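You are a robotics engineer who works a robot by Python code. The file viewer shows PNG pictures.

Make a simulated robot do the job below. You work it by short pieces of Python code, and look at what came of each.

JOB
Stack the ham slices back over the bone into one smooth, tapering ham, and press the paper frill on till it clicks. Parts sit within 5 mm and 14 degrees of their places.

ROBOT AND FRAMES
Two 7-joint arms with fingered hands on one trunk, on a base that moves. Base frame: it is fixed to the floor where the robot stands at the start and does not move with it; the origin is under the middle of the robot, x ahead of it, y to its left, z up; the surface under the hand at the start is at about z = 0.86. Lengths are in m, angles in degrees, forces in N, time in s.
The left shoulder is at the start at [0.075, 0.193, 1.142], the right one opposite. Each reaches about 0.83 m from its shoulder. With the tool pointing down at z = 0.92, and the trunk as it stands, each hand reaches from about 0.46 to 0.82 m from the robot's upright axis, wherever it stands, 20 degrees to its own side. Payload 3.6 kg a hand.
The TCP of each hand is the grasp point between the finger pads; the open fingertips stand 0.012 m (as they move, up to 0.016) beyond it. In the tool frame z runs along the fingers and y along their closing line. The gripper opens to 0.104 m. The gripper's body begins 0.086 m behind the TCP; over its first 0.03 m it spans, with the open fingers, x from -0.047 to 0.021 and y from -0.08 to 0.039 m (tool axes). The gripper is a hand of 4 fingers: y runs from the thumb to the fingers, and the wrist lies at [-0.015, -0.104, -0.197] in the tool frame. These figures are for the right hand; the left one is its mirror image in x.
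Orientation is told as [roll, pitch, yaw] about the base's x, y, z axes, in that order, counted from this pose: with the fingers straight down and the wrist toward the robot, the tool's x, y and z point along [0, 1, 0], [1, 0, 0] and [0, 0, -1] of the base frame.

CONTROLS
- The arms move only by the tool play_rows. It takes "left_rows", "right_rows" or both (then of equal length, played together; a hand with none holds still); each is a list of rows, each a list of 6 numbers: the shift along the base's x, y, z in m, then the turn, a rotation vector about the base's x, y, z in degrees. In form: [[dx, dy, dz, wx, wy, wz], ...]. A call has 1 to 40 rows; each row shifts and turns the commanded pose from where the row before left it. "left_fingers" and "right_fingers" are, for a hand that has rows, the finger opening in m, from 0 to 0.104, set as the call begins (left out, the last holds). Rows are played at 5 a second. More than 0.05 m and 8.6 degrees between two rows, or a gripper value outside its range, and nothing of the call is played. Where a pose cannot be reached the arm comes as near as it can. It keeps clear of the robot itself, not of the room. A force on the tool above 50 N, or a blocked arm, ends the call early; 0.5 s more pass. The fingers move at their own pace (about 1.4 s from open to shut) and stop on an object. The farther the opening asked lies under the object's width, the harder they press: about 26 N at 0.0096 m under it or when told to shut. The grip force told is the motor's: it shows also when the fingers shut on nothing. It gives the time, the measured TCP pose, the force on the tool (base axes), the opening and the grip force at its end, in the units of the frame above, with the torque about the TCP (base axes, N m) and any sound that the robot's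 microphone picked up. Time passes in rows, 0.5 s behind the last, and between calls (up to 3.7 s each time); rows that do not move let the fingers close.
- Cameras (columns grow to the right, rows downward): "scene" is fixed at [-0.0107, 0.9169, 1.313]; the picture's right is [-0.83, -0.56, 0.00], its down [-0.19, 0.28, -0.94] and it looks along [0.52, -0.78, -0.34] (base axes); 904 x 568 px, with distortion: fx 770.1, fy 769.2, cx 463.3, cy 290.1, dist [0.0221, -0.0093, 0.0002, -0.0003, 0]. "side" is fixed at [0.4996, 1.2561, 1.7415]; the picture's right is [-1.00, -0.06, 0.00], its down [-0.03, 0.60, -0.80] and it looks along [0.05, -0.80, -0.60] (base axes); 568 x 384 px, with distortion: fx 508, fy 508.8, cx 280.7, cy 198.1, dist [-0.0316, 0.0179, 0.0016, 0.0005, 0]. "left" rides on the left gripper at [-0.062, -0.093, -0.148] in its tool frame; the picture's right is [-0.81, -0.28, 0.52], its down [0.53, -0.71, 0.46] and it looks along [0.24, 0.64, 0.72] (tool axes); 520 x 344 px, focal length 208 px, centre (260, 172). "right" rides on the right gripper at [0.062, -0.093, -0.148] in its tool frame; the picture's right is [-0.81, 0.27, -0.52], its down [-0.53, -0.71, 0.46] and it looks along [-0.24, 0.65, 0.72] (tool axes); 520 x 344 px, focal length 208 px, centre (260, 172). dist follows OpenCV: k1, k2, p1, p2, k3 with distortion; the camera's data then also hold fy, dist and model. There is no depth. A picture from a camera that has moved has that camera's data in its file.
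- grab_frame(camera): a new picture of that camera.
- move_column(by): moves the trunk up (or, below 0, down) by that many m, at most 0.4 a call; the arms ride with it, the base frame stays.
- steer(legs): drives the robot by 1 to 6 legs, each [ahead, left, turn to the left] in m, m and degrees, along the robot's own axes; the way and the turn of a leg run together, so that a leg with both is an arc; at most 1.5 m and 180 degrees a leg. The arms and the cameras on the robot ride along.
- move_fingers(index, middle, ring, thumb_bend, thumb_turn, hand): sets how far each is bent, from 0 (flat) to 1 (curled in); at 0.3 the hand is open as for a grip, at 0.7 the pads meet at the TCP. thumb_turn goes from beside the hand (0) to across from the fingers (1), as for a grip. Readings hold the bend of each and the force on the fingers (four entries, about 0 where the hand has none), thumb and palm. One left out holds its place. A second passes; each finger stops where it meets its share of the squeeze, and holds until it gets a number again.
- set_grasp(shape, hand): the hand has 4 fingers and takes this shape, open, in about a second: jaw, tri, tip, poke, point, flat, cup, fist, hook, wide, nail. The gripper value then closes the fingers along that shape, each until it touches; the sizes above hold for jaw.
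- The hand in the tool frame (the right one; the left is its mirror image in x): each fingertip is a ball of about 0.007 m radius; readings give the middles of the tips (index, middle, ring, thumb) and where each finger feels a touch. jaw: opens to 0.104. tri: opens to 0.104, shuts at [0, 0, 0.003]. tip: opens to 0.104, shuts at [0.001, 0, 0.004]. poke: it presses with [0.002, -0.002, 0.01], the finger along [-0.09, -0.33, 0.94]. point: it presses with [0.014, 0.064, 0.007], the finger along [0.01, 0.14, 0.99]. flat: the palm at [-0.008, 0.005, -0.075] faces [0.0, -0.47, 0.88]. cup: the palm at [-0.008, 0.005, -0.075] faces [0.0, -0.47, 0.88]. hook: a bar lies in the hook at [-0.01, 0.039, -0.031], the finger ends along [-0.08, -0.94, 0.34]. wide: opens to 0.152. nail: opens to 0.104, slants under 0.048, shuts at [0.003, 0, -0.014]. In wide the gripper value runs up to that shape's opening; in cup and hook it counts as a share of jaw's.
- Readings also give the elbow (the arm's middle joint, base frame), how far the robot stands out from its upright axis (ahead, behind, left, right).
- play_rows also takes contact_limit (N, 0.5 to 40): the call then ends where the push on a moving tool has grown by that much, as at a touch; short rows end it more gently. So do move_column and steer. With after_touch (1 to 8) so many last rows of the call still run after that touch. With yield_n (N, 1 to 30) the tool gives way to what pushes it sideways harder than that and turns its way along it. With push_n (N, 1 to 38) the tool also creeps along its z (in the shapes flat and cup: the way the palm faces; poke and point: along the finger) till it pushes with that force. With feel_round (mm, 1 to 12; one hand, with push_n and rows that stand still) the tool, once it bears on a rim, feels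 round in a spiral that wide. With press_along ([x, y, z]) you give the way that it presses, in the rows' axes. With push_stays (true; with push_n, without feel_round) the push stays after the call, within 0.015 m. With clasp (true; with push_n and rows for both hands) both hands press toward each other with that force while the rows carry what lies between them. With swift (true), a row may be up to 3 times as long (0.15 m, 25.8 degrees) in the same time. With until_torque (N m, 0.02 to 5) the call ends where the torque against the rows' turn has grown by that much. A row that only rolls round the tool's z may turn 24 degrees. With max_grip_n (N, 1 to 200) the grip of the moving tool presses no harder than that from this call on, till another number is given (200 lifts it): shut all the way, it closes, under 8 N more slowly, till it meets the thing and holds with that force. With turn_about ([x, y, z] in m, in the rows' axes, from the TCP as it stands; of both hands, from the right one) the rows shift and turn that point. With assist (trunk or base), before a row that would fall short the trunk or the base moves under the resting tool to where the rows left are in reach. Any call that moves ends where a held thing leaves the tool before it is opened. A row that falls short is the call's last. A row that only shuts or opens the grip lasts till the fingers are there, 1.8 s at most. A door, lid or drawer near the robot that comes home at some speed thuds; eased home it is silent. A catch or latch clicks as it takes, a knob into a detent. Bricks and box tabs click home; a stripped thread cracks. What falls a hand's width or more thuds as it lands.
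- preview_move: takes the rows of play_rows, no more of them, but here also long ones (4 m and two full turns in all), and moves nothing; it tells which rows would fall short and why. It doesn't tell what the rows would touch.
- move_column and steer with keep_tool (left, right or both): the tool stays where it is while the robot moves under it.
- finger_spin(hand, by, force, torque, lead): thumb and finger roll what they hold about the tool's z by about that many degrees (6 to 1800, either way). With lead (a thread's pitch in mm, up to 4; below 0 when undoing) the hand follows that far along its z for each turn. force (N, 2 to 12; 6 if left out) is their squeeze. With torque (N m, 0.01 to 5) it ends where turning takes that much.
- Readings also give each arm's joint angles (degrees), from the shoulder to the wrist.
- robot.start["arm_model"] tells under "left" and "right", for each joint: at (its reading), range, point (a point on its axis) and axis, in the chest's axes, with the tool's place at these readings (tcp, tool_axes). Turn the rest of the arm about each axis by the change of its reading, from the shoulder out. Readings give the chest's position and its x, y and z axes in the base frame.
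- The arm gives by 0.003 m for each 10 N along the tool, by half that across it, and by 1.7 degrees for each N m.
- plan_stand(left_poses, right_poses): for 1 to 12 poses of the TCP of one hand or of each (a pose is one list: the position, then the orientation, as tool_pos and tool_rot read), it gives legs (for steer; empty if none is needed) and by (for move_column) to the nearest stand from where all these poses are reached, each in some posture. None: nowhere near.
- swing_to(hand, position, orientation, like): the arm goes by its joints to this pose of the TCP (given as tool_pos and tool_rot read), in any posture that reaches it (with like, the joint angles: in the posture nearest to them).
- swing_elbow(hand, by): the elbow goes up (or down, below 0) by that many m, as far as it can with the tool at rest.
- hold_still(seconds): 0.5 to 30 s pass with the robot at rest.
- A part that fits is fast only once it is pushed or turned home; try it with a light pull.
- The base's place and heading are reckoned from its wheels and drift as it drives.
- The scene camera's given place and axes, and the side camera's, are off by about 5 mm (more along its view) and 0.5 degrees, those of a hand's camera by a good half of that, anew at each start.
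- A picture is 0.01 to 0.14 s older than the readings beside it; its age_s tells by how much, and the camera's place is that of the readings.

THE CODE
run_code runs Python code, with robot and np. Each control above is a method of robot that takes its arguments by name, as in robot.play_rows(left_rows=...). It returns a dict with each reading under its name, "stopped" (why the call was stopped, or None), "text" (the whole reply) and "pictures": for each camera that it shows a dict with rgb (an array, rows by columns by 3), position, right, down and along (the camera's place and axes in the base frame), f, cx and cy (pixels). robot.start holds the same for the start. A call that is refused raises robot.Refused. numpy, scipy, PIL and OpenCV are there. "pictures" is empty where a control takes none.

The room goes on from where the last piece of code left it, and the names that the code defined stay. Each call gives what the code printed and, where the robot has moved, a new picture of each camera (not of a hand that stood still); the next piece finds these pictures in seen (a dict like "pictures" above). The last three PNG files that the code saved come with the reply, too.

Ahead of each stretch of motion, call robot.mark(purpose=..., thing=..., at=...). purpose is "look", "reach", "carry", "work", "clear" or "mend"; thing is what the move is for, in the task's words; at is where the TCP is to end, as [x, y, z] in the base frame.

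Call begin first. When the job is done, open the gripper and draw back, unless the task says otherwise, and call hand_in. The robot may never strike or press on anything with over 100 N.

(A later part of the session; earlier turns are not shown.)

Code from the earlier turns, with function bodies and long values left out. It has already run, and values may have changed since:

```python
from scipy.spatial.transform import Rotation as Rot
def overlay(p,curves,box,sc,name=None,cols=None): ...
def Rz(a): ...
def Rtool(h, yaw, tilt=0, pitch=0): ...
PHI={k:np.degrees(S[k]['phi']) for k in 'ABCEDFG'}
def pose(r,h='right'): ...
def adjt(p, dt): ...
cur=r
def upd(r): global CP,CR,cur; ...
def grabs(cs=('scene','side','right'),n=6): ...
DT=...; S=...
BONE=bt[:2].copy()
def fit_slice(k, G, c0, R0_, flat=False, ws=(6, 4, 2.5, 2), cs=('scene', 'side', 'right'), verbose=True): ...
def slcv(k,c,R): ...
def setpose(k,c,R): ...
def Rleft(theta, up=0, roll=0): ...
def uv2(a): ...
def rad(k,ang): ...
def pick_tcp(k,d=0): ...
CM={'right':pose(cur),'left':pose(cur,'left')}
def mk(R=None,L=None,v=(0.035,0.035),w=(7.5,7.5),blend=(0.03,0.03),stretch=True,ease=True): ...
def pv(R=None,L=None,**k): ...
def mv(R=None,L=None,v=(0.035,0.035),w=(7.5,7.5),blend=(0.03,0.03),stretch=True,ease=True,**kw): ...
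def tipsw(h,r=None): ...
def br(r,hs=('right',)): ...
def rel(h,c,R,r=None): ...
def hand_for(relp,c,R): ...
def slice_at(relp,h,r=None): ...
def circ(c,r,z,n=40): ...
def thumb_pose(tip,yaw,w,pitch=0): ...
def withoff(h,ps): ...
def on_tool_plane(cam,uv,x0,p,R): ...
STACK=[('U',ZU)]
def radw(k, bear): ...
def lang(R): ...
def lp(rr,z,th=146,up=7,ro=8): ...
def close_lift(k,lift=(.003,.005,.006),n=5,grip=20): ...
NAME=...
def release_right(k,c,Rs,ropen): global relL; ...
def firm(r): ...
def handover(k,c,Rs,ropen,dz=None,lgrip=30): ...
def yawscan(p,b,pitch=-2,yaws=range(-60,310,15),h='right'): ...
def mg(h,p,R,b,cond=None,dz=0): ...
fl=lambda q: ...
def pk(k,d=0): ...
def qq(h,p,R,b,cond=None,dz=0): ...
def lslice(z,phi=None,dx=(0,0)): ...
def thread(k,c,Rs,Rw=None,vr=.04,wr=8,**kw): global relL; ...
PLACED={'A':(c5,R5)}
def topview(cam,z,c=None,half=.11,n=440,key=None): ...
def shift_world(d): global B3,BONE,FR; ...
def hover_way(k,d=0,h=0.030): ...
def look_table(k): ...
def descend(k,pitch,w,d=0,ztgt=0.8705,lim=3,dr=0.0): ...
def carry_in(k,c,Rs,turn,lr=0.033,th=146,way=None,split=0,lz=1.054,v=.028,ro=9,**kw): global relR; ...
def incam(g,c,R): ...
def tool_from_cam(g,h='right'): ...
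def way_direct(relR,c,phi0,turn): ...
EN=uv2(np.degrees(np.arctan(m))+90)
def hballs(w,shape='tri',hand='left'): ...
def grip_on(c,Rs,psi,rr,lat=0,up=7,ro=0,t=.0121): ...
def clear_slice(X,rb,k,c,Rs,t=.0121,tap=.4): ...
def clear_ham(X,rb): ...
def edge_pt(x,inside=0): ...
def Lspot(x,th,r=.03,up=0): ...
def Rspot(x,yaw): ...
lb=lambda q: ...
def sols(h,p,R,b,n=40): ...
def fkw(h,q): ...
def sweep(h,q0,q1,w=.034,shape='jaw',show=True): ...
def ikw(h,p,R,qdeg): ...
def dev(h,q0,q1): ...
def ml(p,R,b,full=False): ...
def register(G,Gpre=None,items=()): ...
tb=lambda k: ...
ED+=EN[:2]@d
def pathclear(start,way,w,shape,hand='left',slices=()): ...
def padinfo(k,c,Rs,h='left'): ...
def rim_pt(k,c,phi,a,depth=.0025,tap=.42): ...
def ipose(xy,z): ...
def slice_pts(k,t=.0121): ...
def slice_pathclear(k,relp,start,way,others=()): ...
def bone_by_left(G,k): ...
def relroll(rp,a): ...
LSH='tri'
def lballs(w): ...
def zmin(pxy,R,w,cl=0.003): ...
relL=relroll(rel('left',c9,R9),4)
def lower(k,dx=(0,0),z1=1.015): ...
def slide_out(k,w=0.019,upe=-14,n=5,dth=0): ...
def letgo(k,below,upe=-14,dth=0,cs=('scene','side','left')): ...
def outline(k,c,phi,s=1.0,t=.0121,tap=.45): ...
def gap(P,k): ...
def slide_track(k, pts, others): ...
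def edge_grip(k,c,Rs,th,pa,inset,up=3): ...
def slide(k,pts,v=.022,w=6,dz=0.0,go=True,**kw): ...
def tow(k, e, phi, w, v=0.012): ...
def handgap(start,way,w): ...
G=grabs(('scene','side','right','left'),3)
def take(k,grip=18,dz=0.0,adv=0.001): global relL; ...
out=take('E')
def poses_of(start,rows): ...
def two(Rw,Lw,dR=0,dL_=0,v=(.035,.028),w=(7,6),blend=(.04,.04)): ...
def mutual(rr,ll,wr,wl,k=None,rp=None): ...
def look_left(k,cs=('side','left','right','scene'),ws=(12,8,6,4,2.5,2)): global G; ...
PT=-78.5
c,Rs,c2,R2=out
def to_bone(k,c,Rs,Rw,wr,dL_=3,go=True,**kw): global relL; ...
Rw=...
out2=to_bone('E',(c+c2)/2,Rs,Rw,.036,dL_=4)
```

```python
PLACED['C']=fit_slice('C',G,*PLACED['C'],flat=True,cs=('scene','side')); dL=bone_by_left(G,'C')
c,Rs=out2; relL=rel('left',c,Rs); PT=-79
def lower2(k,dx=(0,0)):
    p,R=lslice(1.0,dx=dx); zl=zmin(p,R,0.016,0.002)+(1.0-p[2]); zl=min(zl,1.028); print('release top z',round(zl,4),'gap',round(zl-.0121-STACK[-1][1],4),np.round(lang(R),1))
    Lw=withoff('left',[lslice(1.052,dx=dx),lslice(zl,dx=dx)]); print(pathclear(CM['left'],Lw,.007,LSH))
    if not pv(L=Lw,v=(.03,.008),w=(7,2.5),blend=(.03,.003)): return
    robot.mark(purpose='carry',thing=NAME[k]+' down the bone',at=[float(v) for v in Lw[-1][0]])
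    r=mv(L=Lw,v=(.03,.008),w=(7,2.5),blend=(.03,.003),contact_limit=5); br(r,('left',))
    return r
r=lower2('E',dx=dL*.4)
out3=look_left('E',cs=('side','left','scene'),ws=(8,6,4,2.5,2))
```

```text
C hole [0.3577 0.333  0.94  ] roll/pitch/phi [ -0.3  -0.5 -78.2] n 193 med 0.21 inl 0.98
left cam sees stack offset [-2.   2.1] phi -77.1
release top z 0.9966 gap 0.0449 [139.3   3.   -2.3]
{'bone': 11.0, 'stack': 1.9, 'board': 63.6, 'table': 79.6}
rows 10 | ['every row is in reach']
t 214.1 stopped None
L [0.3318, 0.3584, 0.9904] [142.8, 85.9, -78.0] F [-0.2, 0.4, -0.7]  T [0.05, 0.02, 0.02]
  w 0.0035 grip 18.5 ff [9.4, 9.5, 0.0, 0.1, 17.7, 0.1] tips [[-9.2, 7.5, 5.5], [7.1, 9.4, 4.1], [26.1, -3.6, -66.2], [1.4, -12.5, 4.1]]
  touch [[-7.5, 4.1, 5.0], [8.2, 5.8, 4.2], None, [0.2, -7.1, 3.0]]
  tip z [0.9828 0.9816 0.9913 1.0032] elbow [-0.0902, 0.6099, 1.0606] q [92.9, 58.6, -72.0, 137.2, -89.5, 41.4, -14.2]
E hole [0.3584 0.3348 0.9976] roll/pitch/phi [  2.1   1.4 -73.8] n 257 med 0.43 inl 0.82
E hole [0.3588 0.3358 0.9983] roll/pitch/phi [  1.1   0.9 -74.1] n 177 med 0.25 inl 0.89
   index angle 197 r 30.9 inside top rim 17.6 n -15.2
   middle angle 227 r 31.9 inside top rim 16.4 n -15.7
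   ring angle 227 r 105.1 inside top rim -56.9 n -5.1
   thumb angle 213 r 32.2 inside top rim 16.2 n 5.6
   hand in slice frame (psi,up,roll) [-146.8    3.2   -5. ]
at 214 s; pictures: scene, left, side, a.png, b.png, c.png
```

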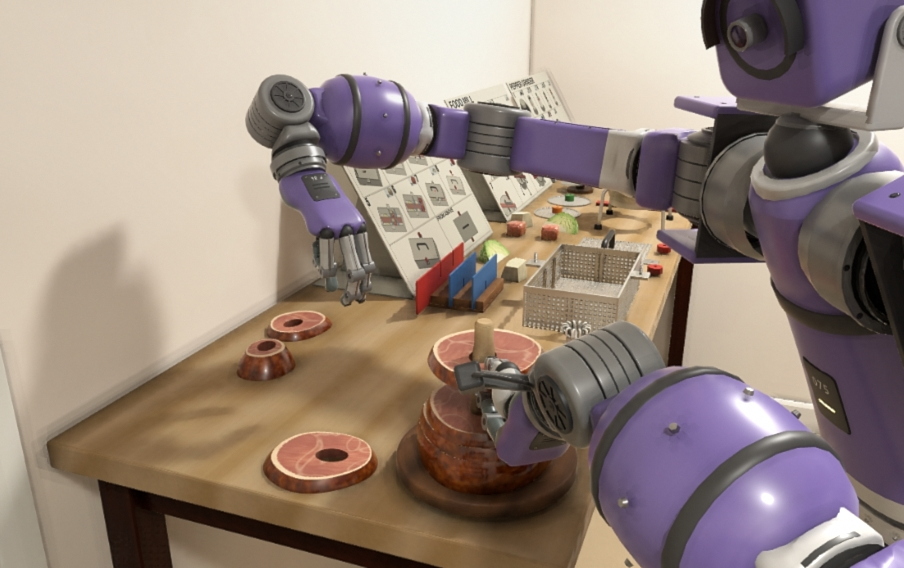

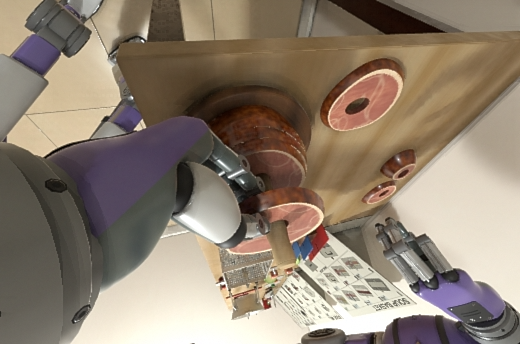

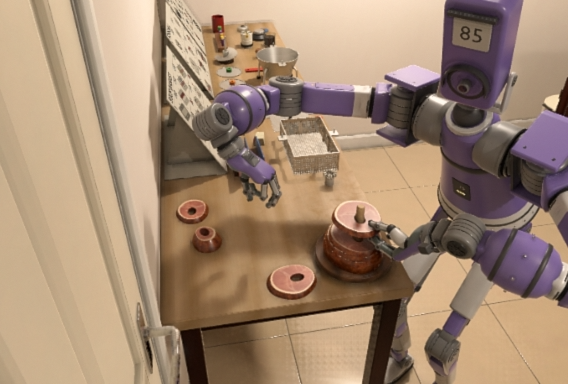

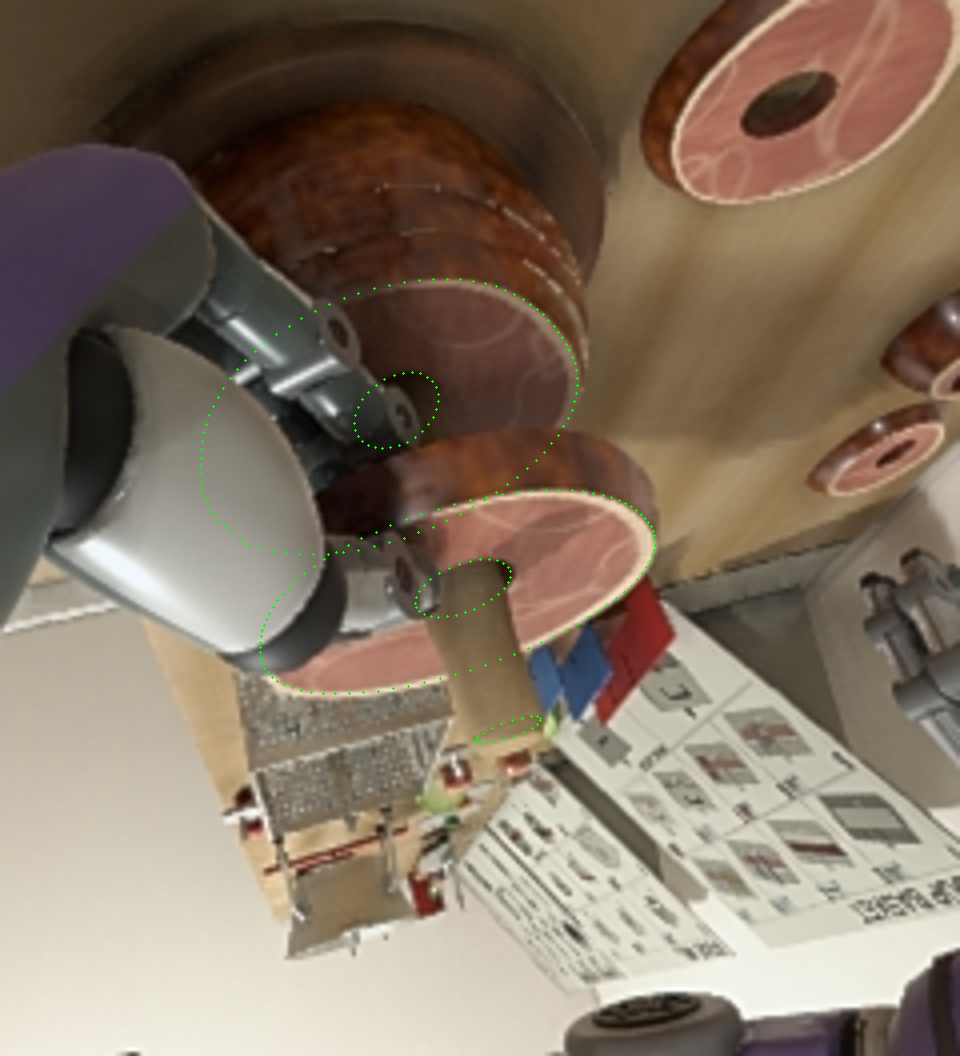

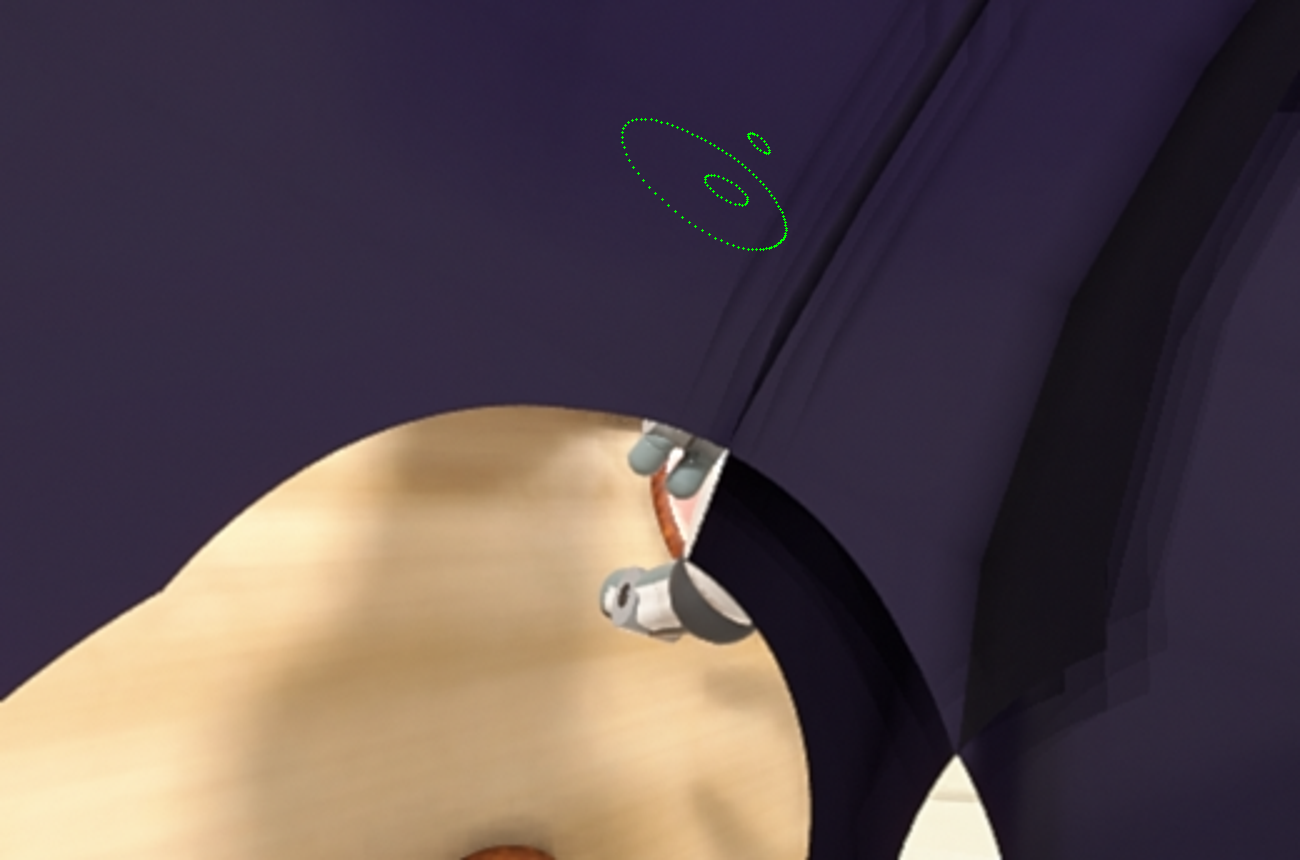

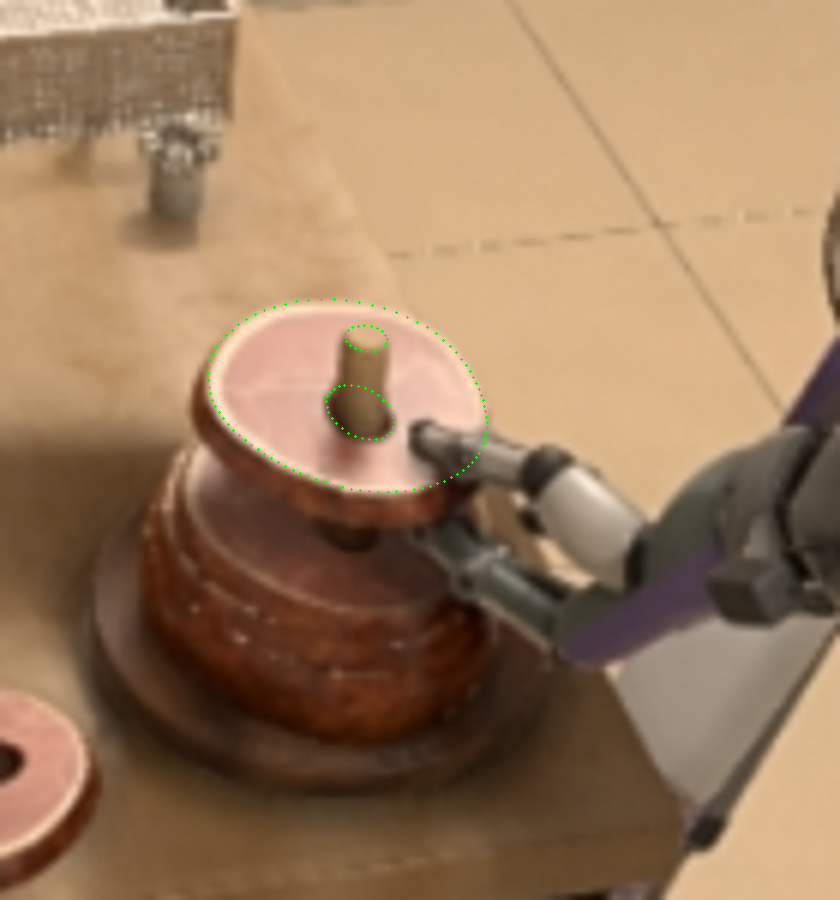

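```python
fit_slice('E',G,*out3,cs=('scene','side'),ws=(3,2))
letgo('E','C',dth=-12)
```

```text
E hole [0.3585 0.3337 0.9963] roll/pitch/phi [  0.9   1.7 -72.6] n 184 med 0.22 inl 0.96
[0.3299 0.3611 0.9855] [139.3  -1.6  -2. ] tip above stack 0.0223
[0.3281 0.3638 0.98  ] [139.3  -6.4  -1.5] tip above stack 0.0165
[0.3262 0.3665 0.9759] [139.3 -11.2  -1. ] tip above stack 0.0123
[0.3239 0.3696 0.9709] [139.3 -14.   -0.5] tip above stack 0.0072
[0.321  0.3732 0.9668] [139.3 -14.    0. ] tip above stack 0.0032
[0.3077 0.3907 0.9708] [139.3 -14.    0. ] tip above stack 0.0072
t 217.3 stopped None
L [0.3072, 0.3909, 0.9704] [-0.4, 75.8, 138.7] F [0.5, 0.1, -0.2]  T [-0.01, 0.0, 0.01]
  w 0.0192 grip 0.1 ff [0.1, 0.1, 0.0, 0.1, 0.0, 0.0] tips [[-9.0, 17.2, 3.4], [9.3, 17.6, 4.1], [25.3, -7.5, -56.4], [-0.1, -16.8, 3.4]]
  tip z [0.9529 0.9523 0.9915 0.9859] elbow [-0.0828, 0.615, 1.0826] q [100.7, 59.2, -72.4, 137.3, -89.8, 59.3, -10.6]
E hole [0.3593 0.3316 0.9506] roll/pitch/phi [  0.6   0.1 -74.8] n 251 med 0.33 inl 0.83
wanted z 0.9518
at 217 s; pictures: scene, left, side, a.png, b.png
```

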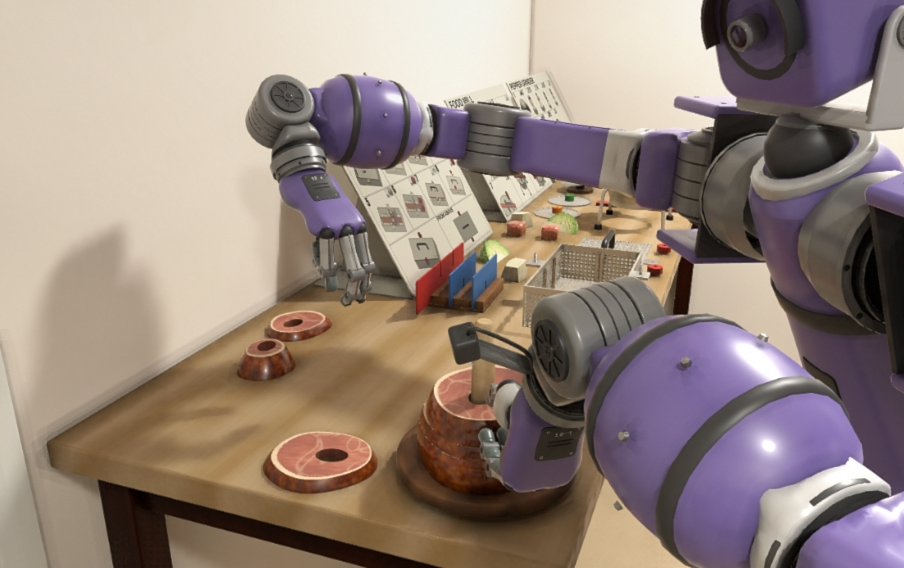

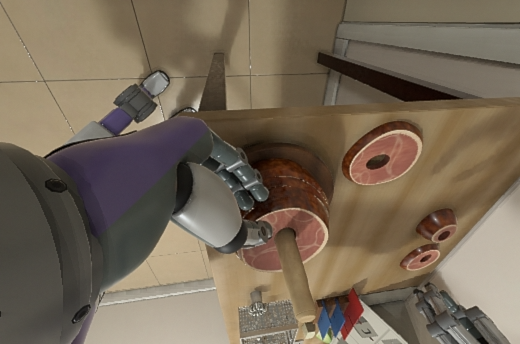

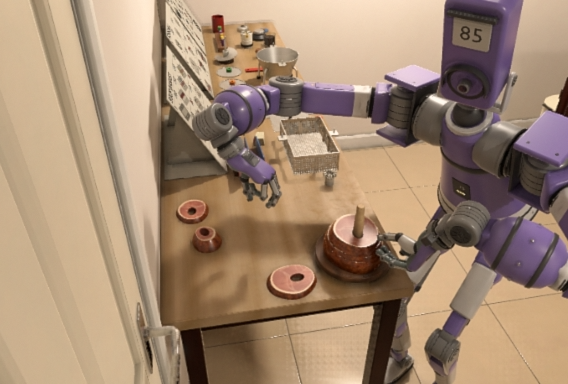

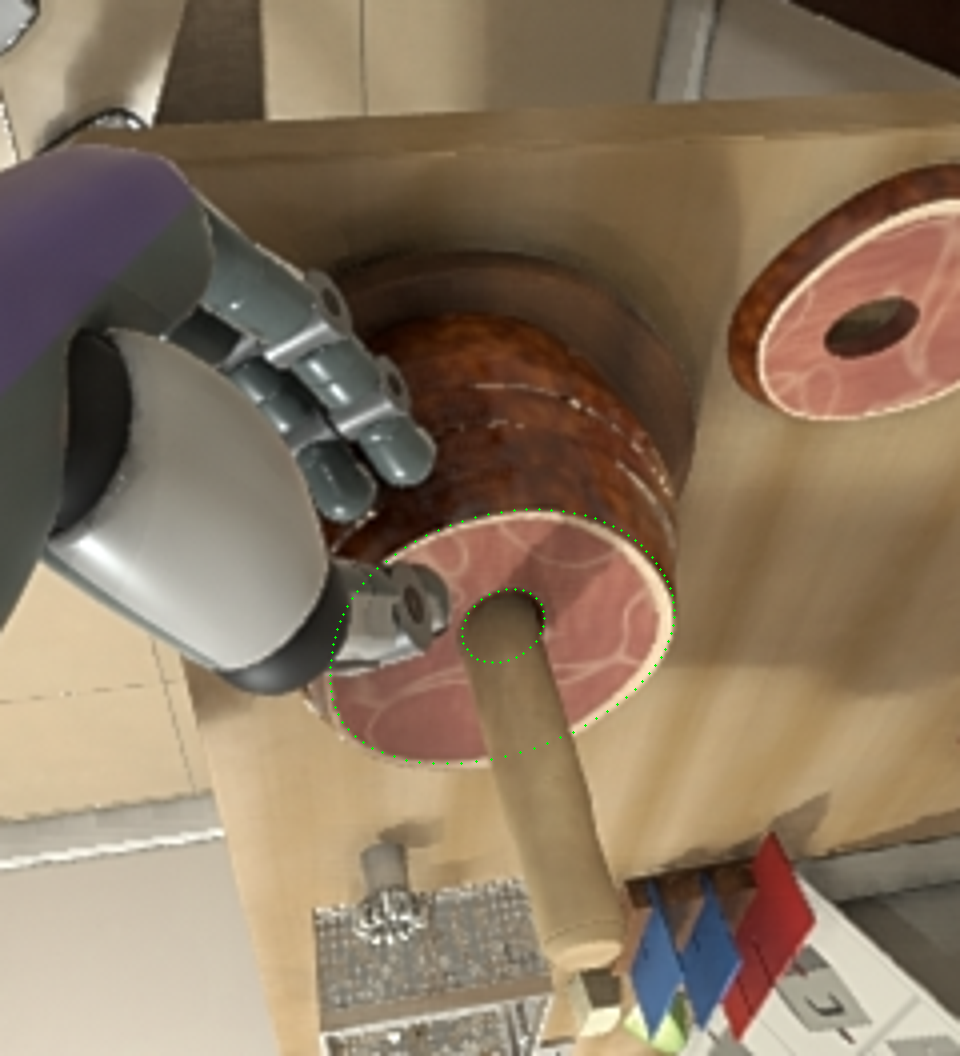

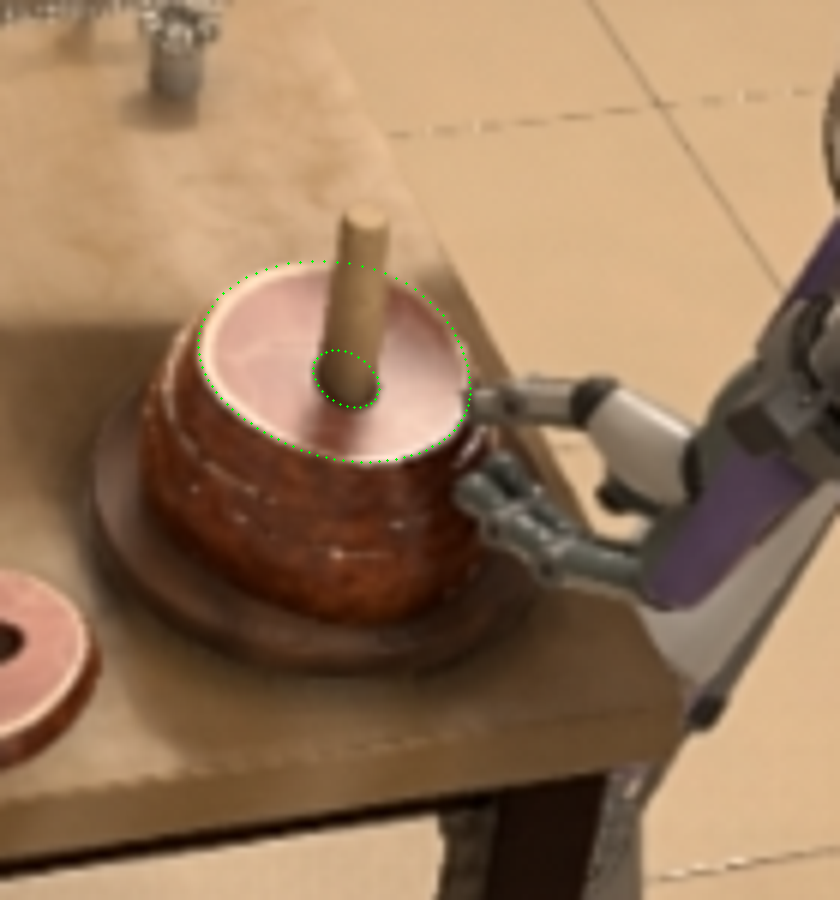

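```python
cD,RD=fit_slice('D',G,*tb('D'),flat=True,cs=('scene','side')); setpose('D',cD,RD); PHI['D']%=360
for d in (0,-6,-12):
    P,u=pick_tcp('D',d); P[2]=.873; print(d,pathclear((P+[0,0,.04],Rtool('right',u,0,-1.5)),[(P,Rtool('right',u,0,-1.5))],.036,'tri','right'))
P,u=pick_tcp('D',-8); Rp_=Rtool('right',u,0,-1.5)
Rw=[(np.array([.52,.375,.965]),Rtool('right',184)),(P+[.004,0,.055],Rp_),(P+[0,0,.026],Rp_)]
eD=edge_pt(.525,.005); pe,Re_=edge_grip('D',eD+[0,0,.8712],Rz(285),135,210,.013); waitL=(pe+uv2(125)*.06,Re_)
Lw=[(np.array([.305,.46,.965]),Rleft(136,-10)),(np.array([.38,.535,.91]),Rleft(135,-2)),waitL]
rr,ll=two(Rw,Lw,v=(.03,.03),w=(7,7),blend=(.03,.05))
print(mutual(rr,ll,.036,.026),pathclear(CM['left'],Lw,.026,'tri',slices=[('D',*tb('D'))]),pathclear(CM['right'],Rw,.036,'tri','right',slices=[('D',*tb('D'))]))
t=robot.preview_move(right_rows=rr,left_rows=ll)['text']; print(len(rr),[l for l in t.split('\n') if 'fingertips' not in l])
```

```text
D hole [0.4993 0.408  0.8712] roll/pitch/phi [ 0.   0.  24.1] n 236 med 0.1 inl 1.0
0 {'bone': 60.8, 'stack': 9.5, 'board': -7.7, 'table': 3.3}
-6 {'bone': 60.9, 'stack': 11.1, 'board': -7.7, 'table': 3.3}
-12 {'bone': 62.4, 'stack': 13.9, 'board': -6.1, 'table': 3.3}
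[232, 221, 206, 183, 159, 137, 119, 108, 109, 118, 124] {'bone': 47.2, 'stack': 18.9, 'board': 52.9, 'table': 62.0, 'D': 79.7} {'bone': 61.2, 'stack': 13.6, 'board': 12.5, 'table': 27.3, 'D': 15.1}
11 ['every row is in reach']
at 217 s; pictures: scene, side
```

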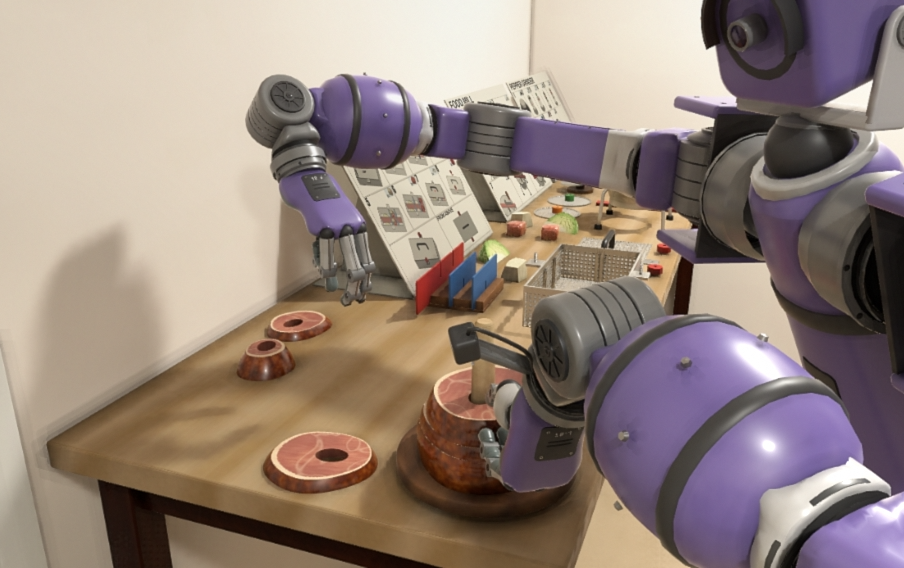

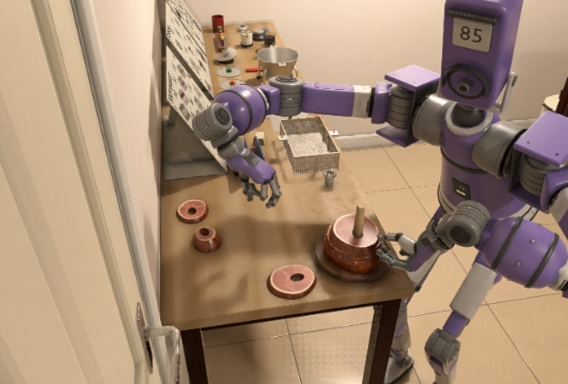

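```python
def pick_tcp(k,d=0):
    s=S[k]; a,b_=s['a']-.0063,s['b']-.0063; e=uv2(180+d)[:2]
    sp=np.array([a*a*e[0],b_*b_*e[1]])/np.hypot(a*e[0],b_*e[1]); t=0.0063
    while np.linalg.norm(sp+e*t)<rad(k,np.degrees(np.arctan2(*(sp+e*t)[::-1]))+PHI[k]): t+=.0002
    m=sp+e*(t+.0063)/2; pick_tcp.meat=t-.0063
    return np.r_[np.array(s['c'])+Rz(PHI[k])[:2,:2]@m,.871],PHI[k]+180+d
for d in (-30,-35,-40):
    P,u=pick_tcp('D',d); P[2]=.873; print(d,pick_tcp.meat,pathclear((P+[0,0,.04],Rtool('right',u,0,-1.5)),[(P,Rtool('right',u,0,-1.5))],.036,'tri','right'))
P,u=pick_tcp('D',-36); Rp_=Rtool('right',u,0,-1.5)
Rw=[(np.array([.52,.375,.965]),Rtool('right',166)),(P+[.004,0,.055],Rp_),(P+[0,0,.026],Rp_)]
rr,ll=two(Rw,Lw,v=(.03,.03),w=(7,7),blend=(.03,.05))
print(min(mutual(rr,ll,.036,.026)),pathclear(CM['right'],Rw,.036,'tri','right',slices=[('D',*tb('D'))]))
t=robot.preview_move(right_rows=rr,left_rows=ll)['text']; print(len(rr),[l for l in t.split('\n') if 'fingertips' not in l])
if 'short' not in t:
    robot.mark(purpose='reach',thing=NAME['D'],at=[float(v) for v in Rw[-1][0]])
    r=upd(robot.play_rows(right_rows=rr,left_rows=ll,left_fingers=.028)); CM['right']=Rw[-1]; CM['left']=Lw[-1]; br(r,('right','left'))
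    G=look_table('D'); PHI['D']%=360
```

```text
-30 0.024199999999999926 {'bone': 72.5, 'stack': 25.8, 'board': -0.0, 'table': 3.3}
-35 0.024199999999999926 {'bone': 77.1, 'stack': 30.7, 'board': 3.3, 'table': 3.3}
-40 0.024399999999999925 {'bone': 82.1, 'stack': 35.9, 'board': 7.3, 'table': 3.3}
87 {'bone': 78.0, 'stack': 32.6, 'board': 18.0, 'table': 27.3, 'D': 15.1}
11 ['every row is in reach']
t 220.0 stopped None
R [0.4708, 0.4106, 0.8938] [-0.1, -1.3, 168.2] F [-0.8, 0.5, -0.1]  T [-0.04, 0.0, 0.01]
  w 0.0348 grip 0.1 ff [0.0, 0.0, 0.1, 0.1, 0.0, 0.0] tips [[8.8, 24.8, 4.0], [-8.5, 24.1, 3.6], [-25.4, -6.9, -56.3], [-0.2, -26.0, 3.1]]
  tip z [0.8903 0.8908 0.95   0.8901] elbow [0.5355, 0.1171, 1.1005] q [112.9, 34.0, -86.1, 76.6, 122.1, -83.2, -84.3]
L [0.4704, 0.554, 0.864] [-172.4, 87.0, -37.5] F [-0.1, 0.1, 0.6]  T [0.04, 0.0, -0.01]
  w 0.0271 grip 0.1 ff [0.1, 0.0, 0.0, 0.0, 0.0, 0.1] tips [[-8.4, 20.6, 3.9], [9.6, 21.2, 3.6], [25.3, -7.5, -56.4], [-0.8, -22.5, 3.0]]
  tip z [0.8437 0.8429 0.8684 0.8866] elbow [0.055, 0.5813, 1.0024] q [90.2, 30.5, -66.9, 62.1, -60.9, 63.0, -79.4]
D hole [0.5    0.4105 0.8712] roll/pitch/phi [-0.  0. 25.] n 103 med 0.32 inl 0.89
was [0.4993 0.408 ] 24.07525642757298
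D hole [0.5004 0.4103 0.8716] roll/pitch/phi [-1.5  1.3 27.5] n 100 med 0.24 inl 0.95
at 220 s; pictures: scene, right, left, side, b.png
```

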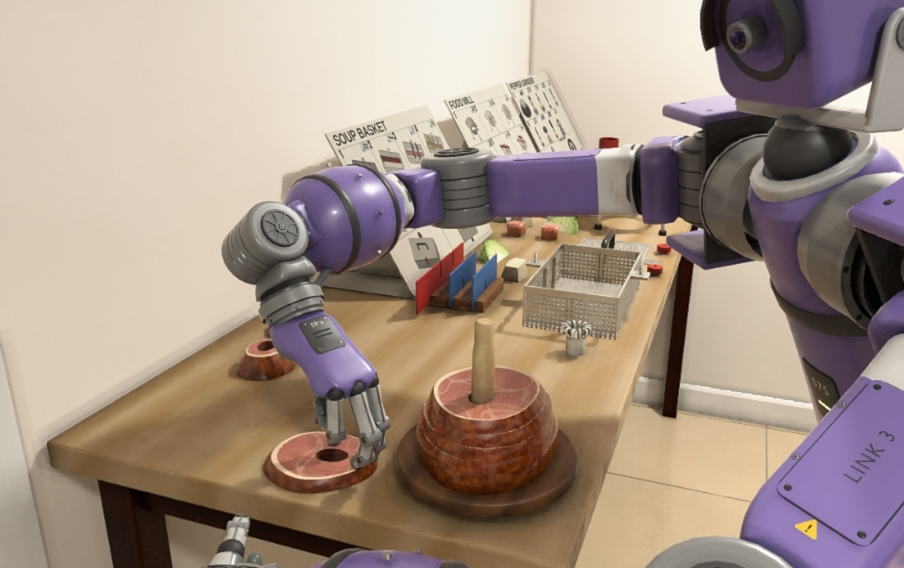

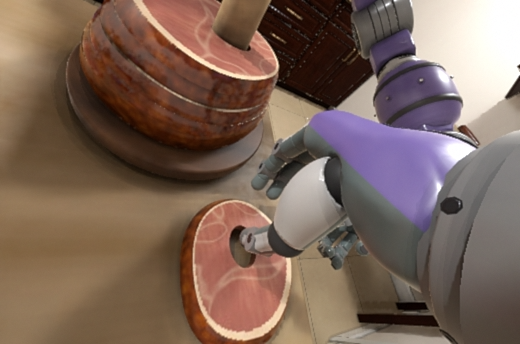

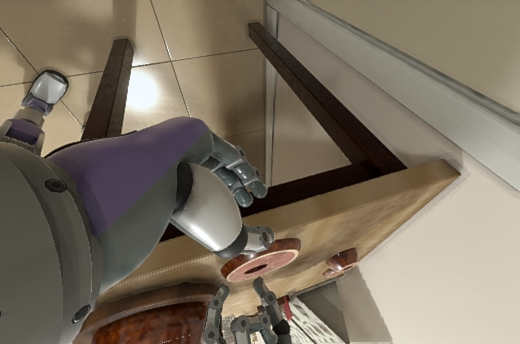

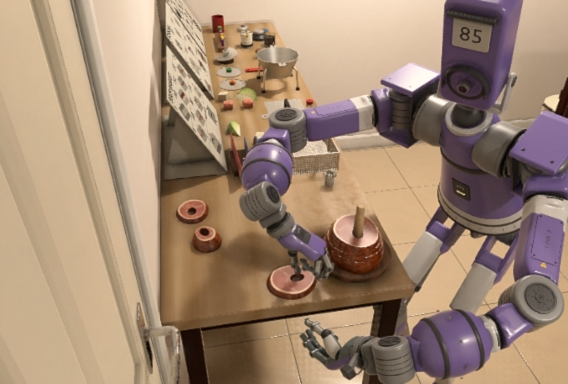

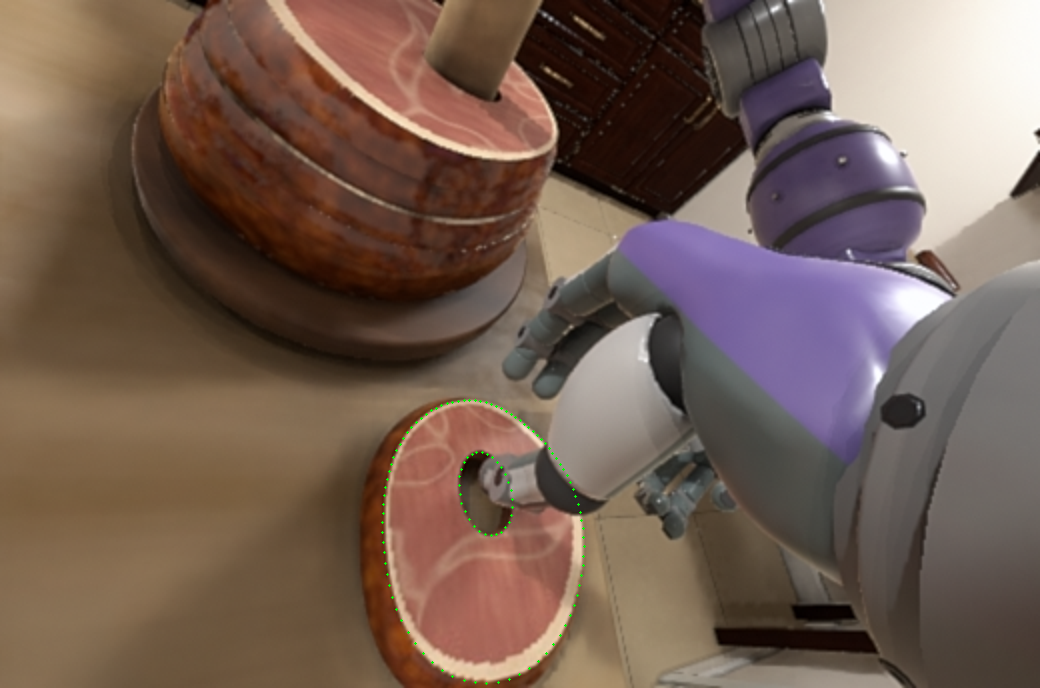

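```python
def pinch_light(k,n=6,grip=4.5):
    robot.mark(purpose='reach',thing=NAME[k],at=[float(v) for v in CM['right'][0]])
    r=upd(robot.play_rows(right_rows=[[0]*6]*n,right_fingers=0.0,max_grip_n=grip)); br(r)
    G=look_table(k); PHI[k]%=360; return r
r=descend('D',-1.5,0.036,d=-36)
T=tipsw('right'); ok=T[3,2]<.8712 and abs(r['right_contact_force'][2])<6
if ok: r=pinch_light('D')
```

```text
target [0.4716 0.4118 0.8689]
t 222.2 stopped stopped in row 7 (right hand): the force on the tool changed by as much as was asked; the commanded pose now lies on the row's line, as far along as the tool got
R [0.4708, 0.4117, 0.8732] [0.3, -1.6, 169.3] F [-0.8, -0.5, 0.5]  T [-0.01, -0.06, 0.0]
  w 0.0351 grip 0.2 ff [0.0, 0.0, 0.0, 0.0, 0.5, 0.0] tips [[8.8, 24.8, 4.0], [-8.5, 24.1, 3.6], [-25.4, -6.9, -56.3], [-0.2, -26.0, 3.1]]
  touch [None, None, None, [4.0, -28.8, 12.5]]
  tip z [0.8699 0.8702 0.9292 0.8694] elbow [0.5319, 0.1239, 1.0918] q [111.0, 32.8, -87.3, 74.3, 121.8, -82.5, -87.3]
t 224.1 stopped None
R [0.4708, 0.4117, 0.8732] [0.4, -1.8, 169.2] F [-0.2, 0.3, 1.0] [-0.44, 0.15, 0.64] T [-0.02, 0.06, 0.0]
  w 0.0224 grip 4.3 ff [2.5, 2.1, 0.0, 0.1, 3.9, 0.0] tips [[8.2, 17.1, 4.2], [-8.0, 18.2, 3.9], [-24.6, -5.6, -62.9], [-0.1, -19.4, 3.5]]
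  touch [[6.8, 12.7, 6.9], [-8.2, 11.5, 6.7], None, [-0.9, -13.9, 3.3]]
  tip z [0.8696 0.8698 0.9357 0.8691] elbow [0.5319, 0.1239, 1.0918] q [110.9, 32.8, -87.3, 74.2, 121.9, -82.6, -87.4]
D hole [0.5021 0.4103 0.8712] roll/pitch/phi [-0.   0.  25.5] n 93 med 0.32 inl 0.85
was [0.5    0.4105] 24.963035271658754
D hole [0.5032 0.4096 0.8728] roll/pitch/phi [-1.4  1.5 28.3] n 90 med 0.3 inl 0.96
at 224 s; pictures: scene, right, side, b.png
```

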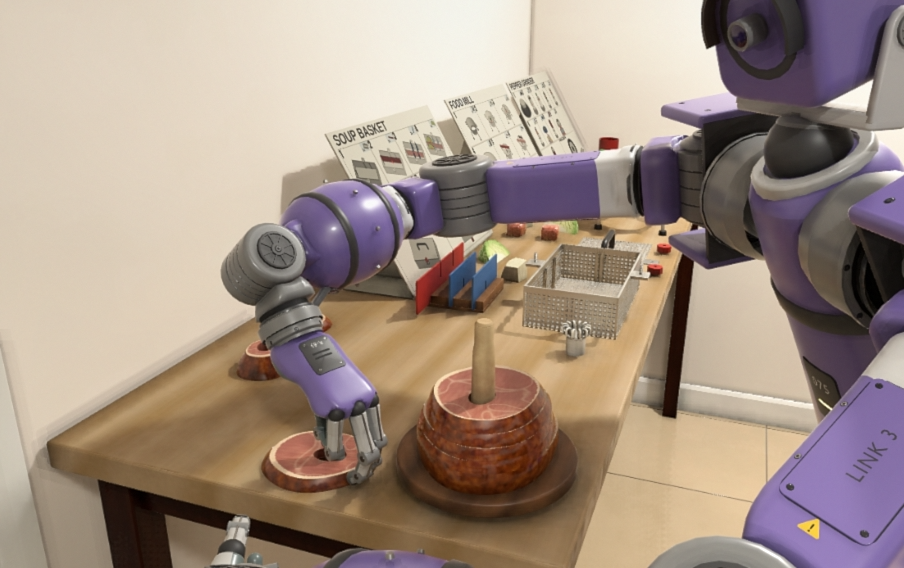

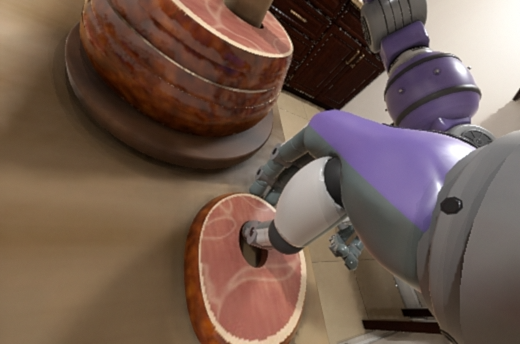

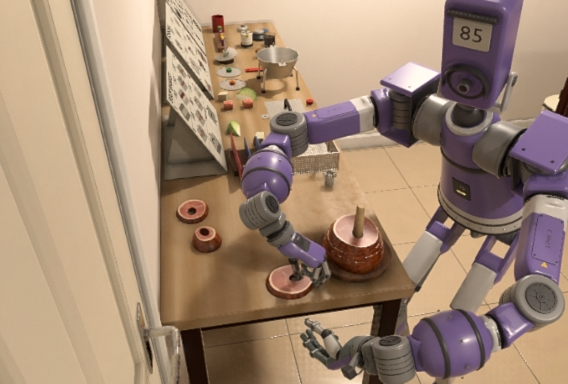

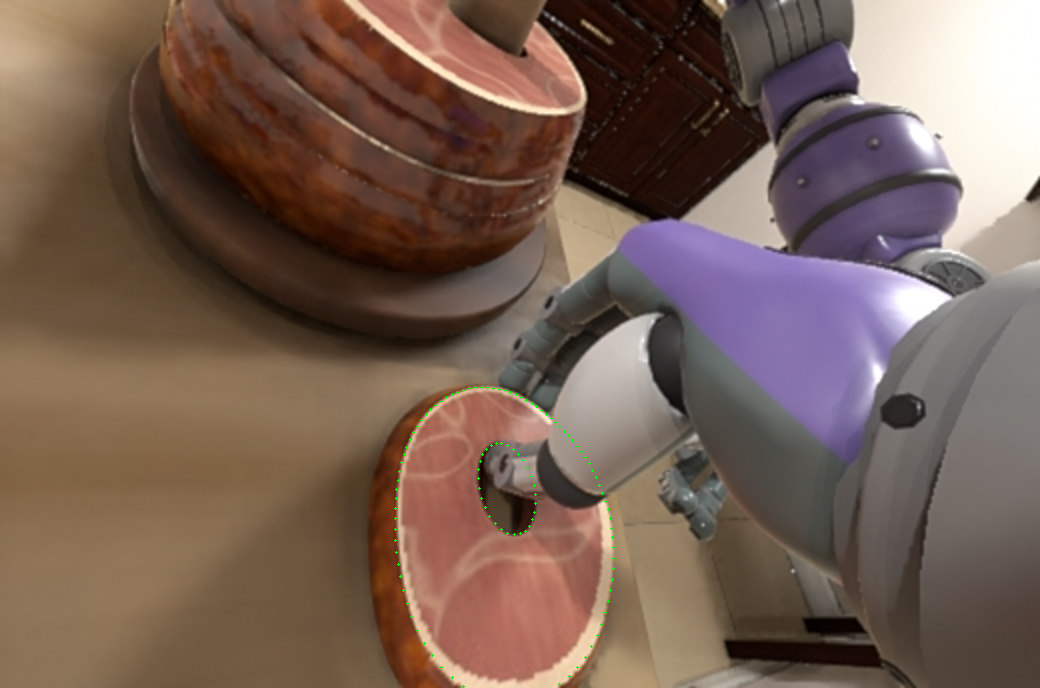

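```python
G=grabs(('scene','side','left','right'),2)
from PIL import Image
Image.fromarray(G['scene']['rgb'].astype(np.uint8)).resize((1356,852)).save('a.png')
Image.fromarray(G['side']['rgb'].astype(np.uint8)).resize((1420,960),Image.BICUBIC).save('b.png')
Image.fromarray(G['right']['rgb'].astype(np.uint8)).resize((1040,688),Image.BICUBIC).save('c.png')
print(S); print(PHI); print(STACK); print(EN,ED)
br(cur,('left','right'))
```

```text
{'A': {'c': array([0.5645, 0.23  ]), 'z': np.float64(0.8711819519528727), 'co': array([ 0.073 ,  0.0163,  0.0022,  0.0062,  0.0022,  0.0009, -0.0011,  0.0006, -0.0006]), 'a': np.float64(0.019159785359979118), 'b': np.float64(0.013351889524956181), 'phi': np.float64(0.148352986419518)}, 'B': {'c': array([0.3682, 0.1027]), 'z': np.float64(0.8712632524632411), 'co': array([ 0.0684,  0.0013,  0.015 , -0.0063,  0.0004, -0.0014, -0.0001, -0.    , -0.0006]), 'a': np.float64(0.01862319245632272), 'b': np.float64(0.01320964974085046), 'phi': np.float64(1.49439920213833)}, 'C': {'c': array([0.702 , 0.4387]), 'z': np.float64(0.8711998484930765), 'co': array([ 0.0629,  0.0054, -0.0132, -0.0036, -0.0044,  0.0002,  0.0013,  0.0007,  0.0001]), 'a': np.float64(0.018334677570680365), 'b': np.float64(0.012730052847945207), 'phi': np.float64(-1.1911648573318472)}, 'D': {'c': array([0.5021, 0.4103]), 'z': np.float64(0.8712086937190102), 'co': array([ 0.0491,  0.0099,  0.0045,  0.0024,  0.0033,  0.0009, -0.    ,  0.0004,  0.0002]), 'a': np.float64(0.01730234367185113), 'b': np.float64(0.012361371100347436), 'phi': np.float64(0.4454685601602987)}, 'E': {'c': array([0.6125, 0.5026]), 'z': np.float64(0.8711168641735854), 'co': array([ 0.0567,  0.0047, -0.0113, -0.0037, -0.0035,  0.    ,  0.0012,  0.0006, -0.    ]), 'a': np.float64(0.017443294049730333), 'b':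 np.float64(0.012311797654795375), 'phi': np.float64(-1.1677495381164515)}, 'F': {'c': array([0.7976, 0.1745]), 'z': np.float64(0.8711854466032254), 'co': array([ 0.0413,  0.0009, -0.0091, -0.0031, -0.0013,  0.0005,  0.0005,  0.0002, -0.0003]), 'a': np.float64(0.016329103385836468), 'b': np.float64(0.011516577305337774), 'phi': np.float64(-1.457428389331212)}, 'G': {'c': array([0.7435, 0.2747]), 'z': np.float64(0.8851870384257653), 'co': array([ 0.0271, -0.0032,  0.0047, -0.0008, -0.0026,  0.    , -0.0005, -0.    ,  0.0003]), 'a': np.float64(0.016578519805416844), 'b': np.float64(0.01183175050637676), 'phi': np.float64(2.16493255905047), 't': 0.026}, 'U': {'c': array([0.364 , 0.3344]), 'z': np.float64(0.9033686755961582), 'co': array([ 0.0763, -0.0011, -0.0189, -0.0061, -0.0032,  0.0012,  0.0017,  0.0007, -0.0004]), 'c0': array([0.3622, 0.3341])}, 'Dold': {'c': array([0.5328, 0.3961]), 'z': np.float64(0.8711475834682778), 'co': array([ 0.0492,  0.0102,  0.004 ,  0.0029,  0.0032,  0.001 , -0.0001,  0.0005,  0.0001]), 'a': np.float64(0.01726047509436264), 'b': np.float64(0.012413612166092224), 'phi': np.float64(0.4010223375884004)}}
{'A': np.float64(8.5), 'B': np.float64(85.6227671902439), 'C': np.float64(-68.24871902941767), 'E': np.float64(293.0928799375761), 'D': np.float64(25.52346840295472), 'F': np.float64(-83.50449565122783), 'G': np.float64(124.04149856404882), 'U': -77.0}
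[('U', np.float64(0.9033686755961582)), ('A', np.float64(0.9154686755961582)), ('B', np.float64(0.9275686755961582)), ('C', np.float64(0.9396686755961582)), ('E', np.float64(0.9517686755961582))]
[-0.2414  0.9704  0.    ] 0.3440767615857514
t 224.1 stopped None
L [0.4699, 0.5545, 0.8642] [-173.5, 87.1, -38.7] F [0.3, -0.5, -0.7] [0.01, 0.0, 0.16] T [0.01, -0.01, 0.01]
  w 0.0271 grip 0.0 ff [0.1, 0.0, 0.0, 0.0, 0.0, 0.0] tips [[-8.4, 20.6, 3.9], [9.6, 21.2, 3.6], [25.3, -7.5, -56.4], [-0.8, -22.5, 3.0]]
  tip z [0.8439 0.8432 0.8687 0.8868] elbow [0.0472, 0.5795, 1.0034] q [89.9, 30.5, -66.9, 62.2, -60.9, 62.6, -79.3]
R [0.4708, 0.4117, 0.8732] [0.4, -1.8, 169.2] F [-0.2, 0.3, 1.0] [-0.44, 0.15, 0.64] T [-0.02, 0.06, 0.0]
  w 0.0224 grip 4.3 ff [2.5, 2.1, 0.0, 0.1, 3.9, 0.0] tips [[8.2, 17.1, 4.2], [-8.0, 18.2, 3.9], [-24.6, -5.6, -62.9], [-0.1, -19.4, 3.5]]
  touch [[6.8, 12.7, 6.9], [-8.2, 11.5, 6.7], None, [-0.9, -13.9, 3.3]]
  tip z [0.8696 0.8698 0.9357 0.8691] elbow [0.5319, 0.1239, 1.0918] q [110.9, 32.8, -87.3, 74.2, 121.9, -82.6, -87.4]
at 224 s; pictures: a.png, b.png, c.png
```

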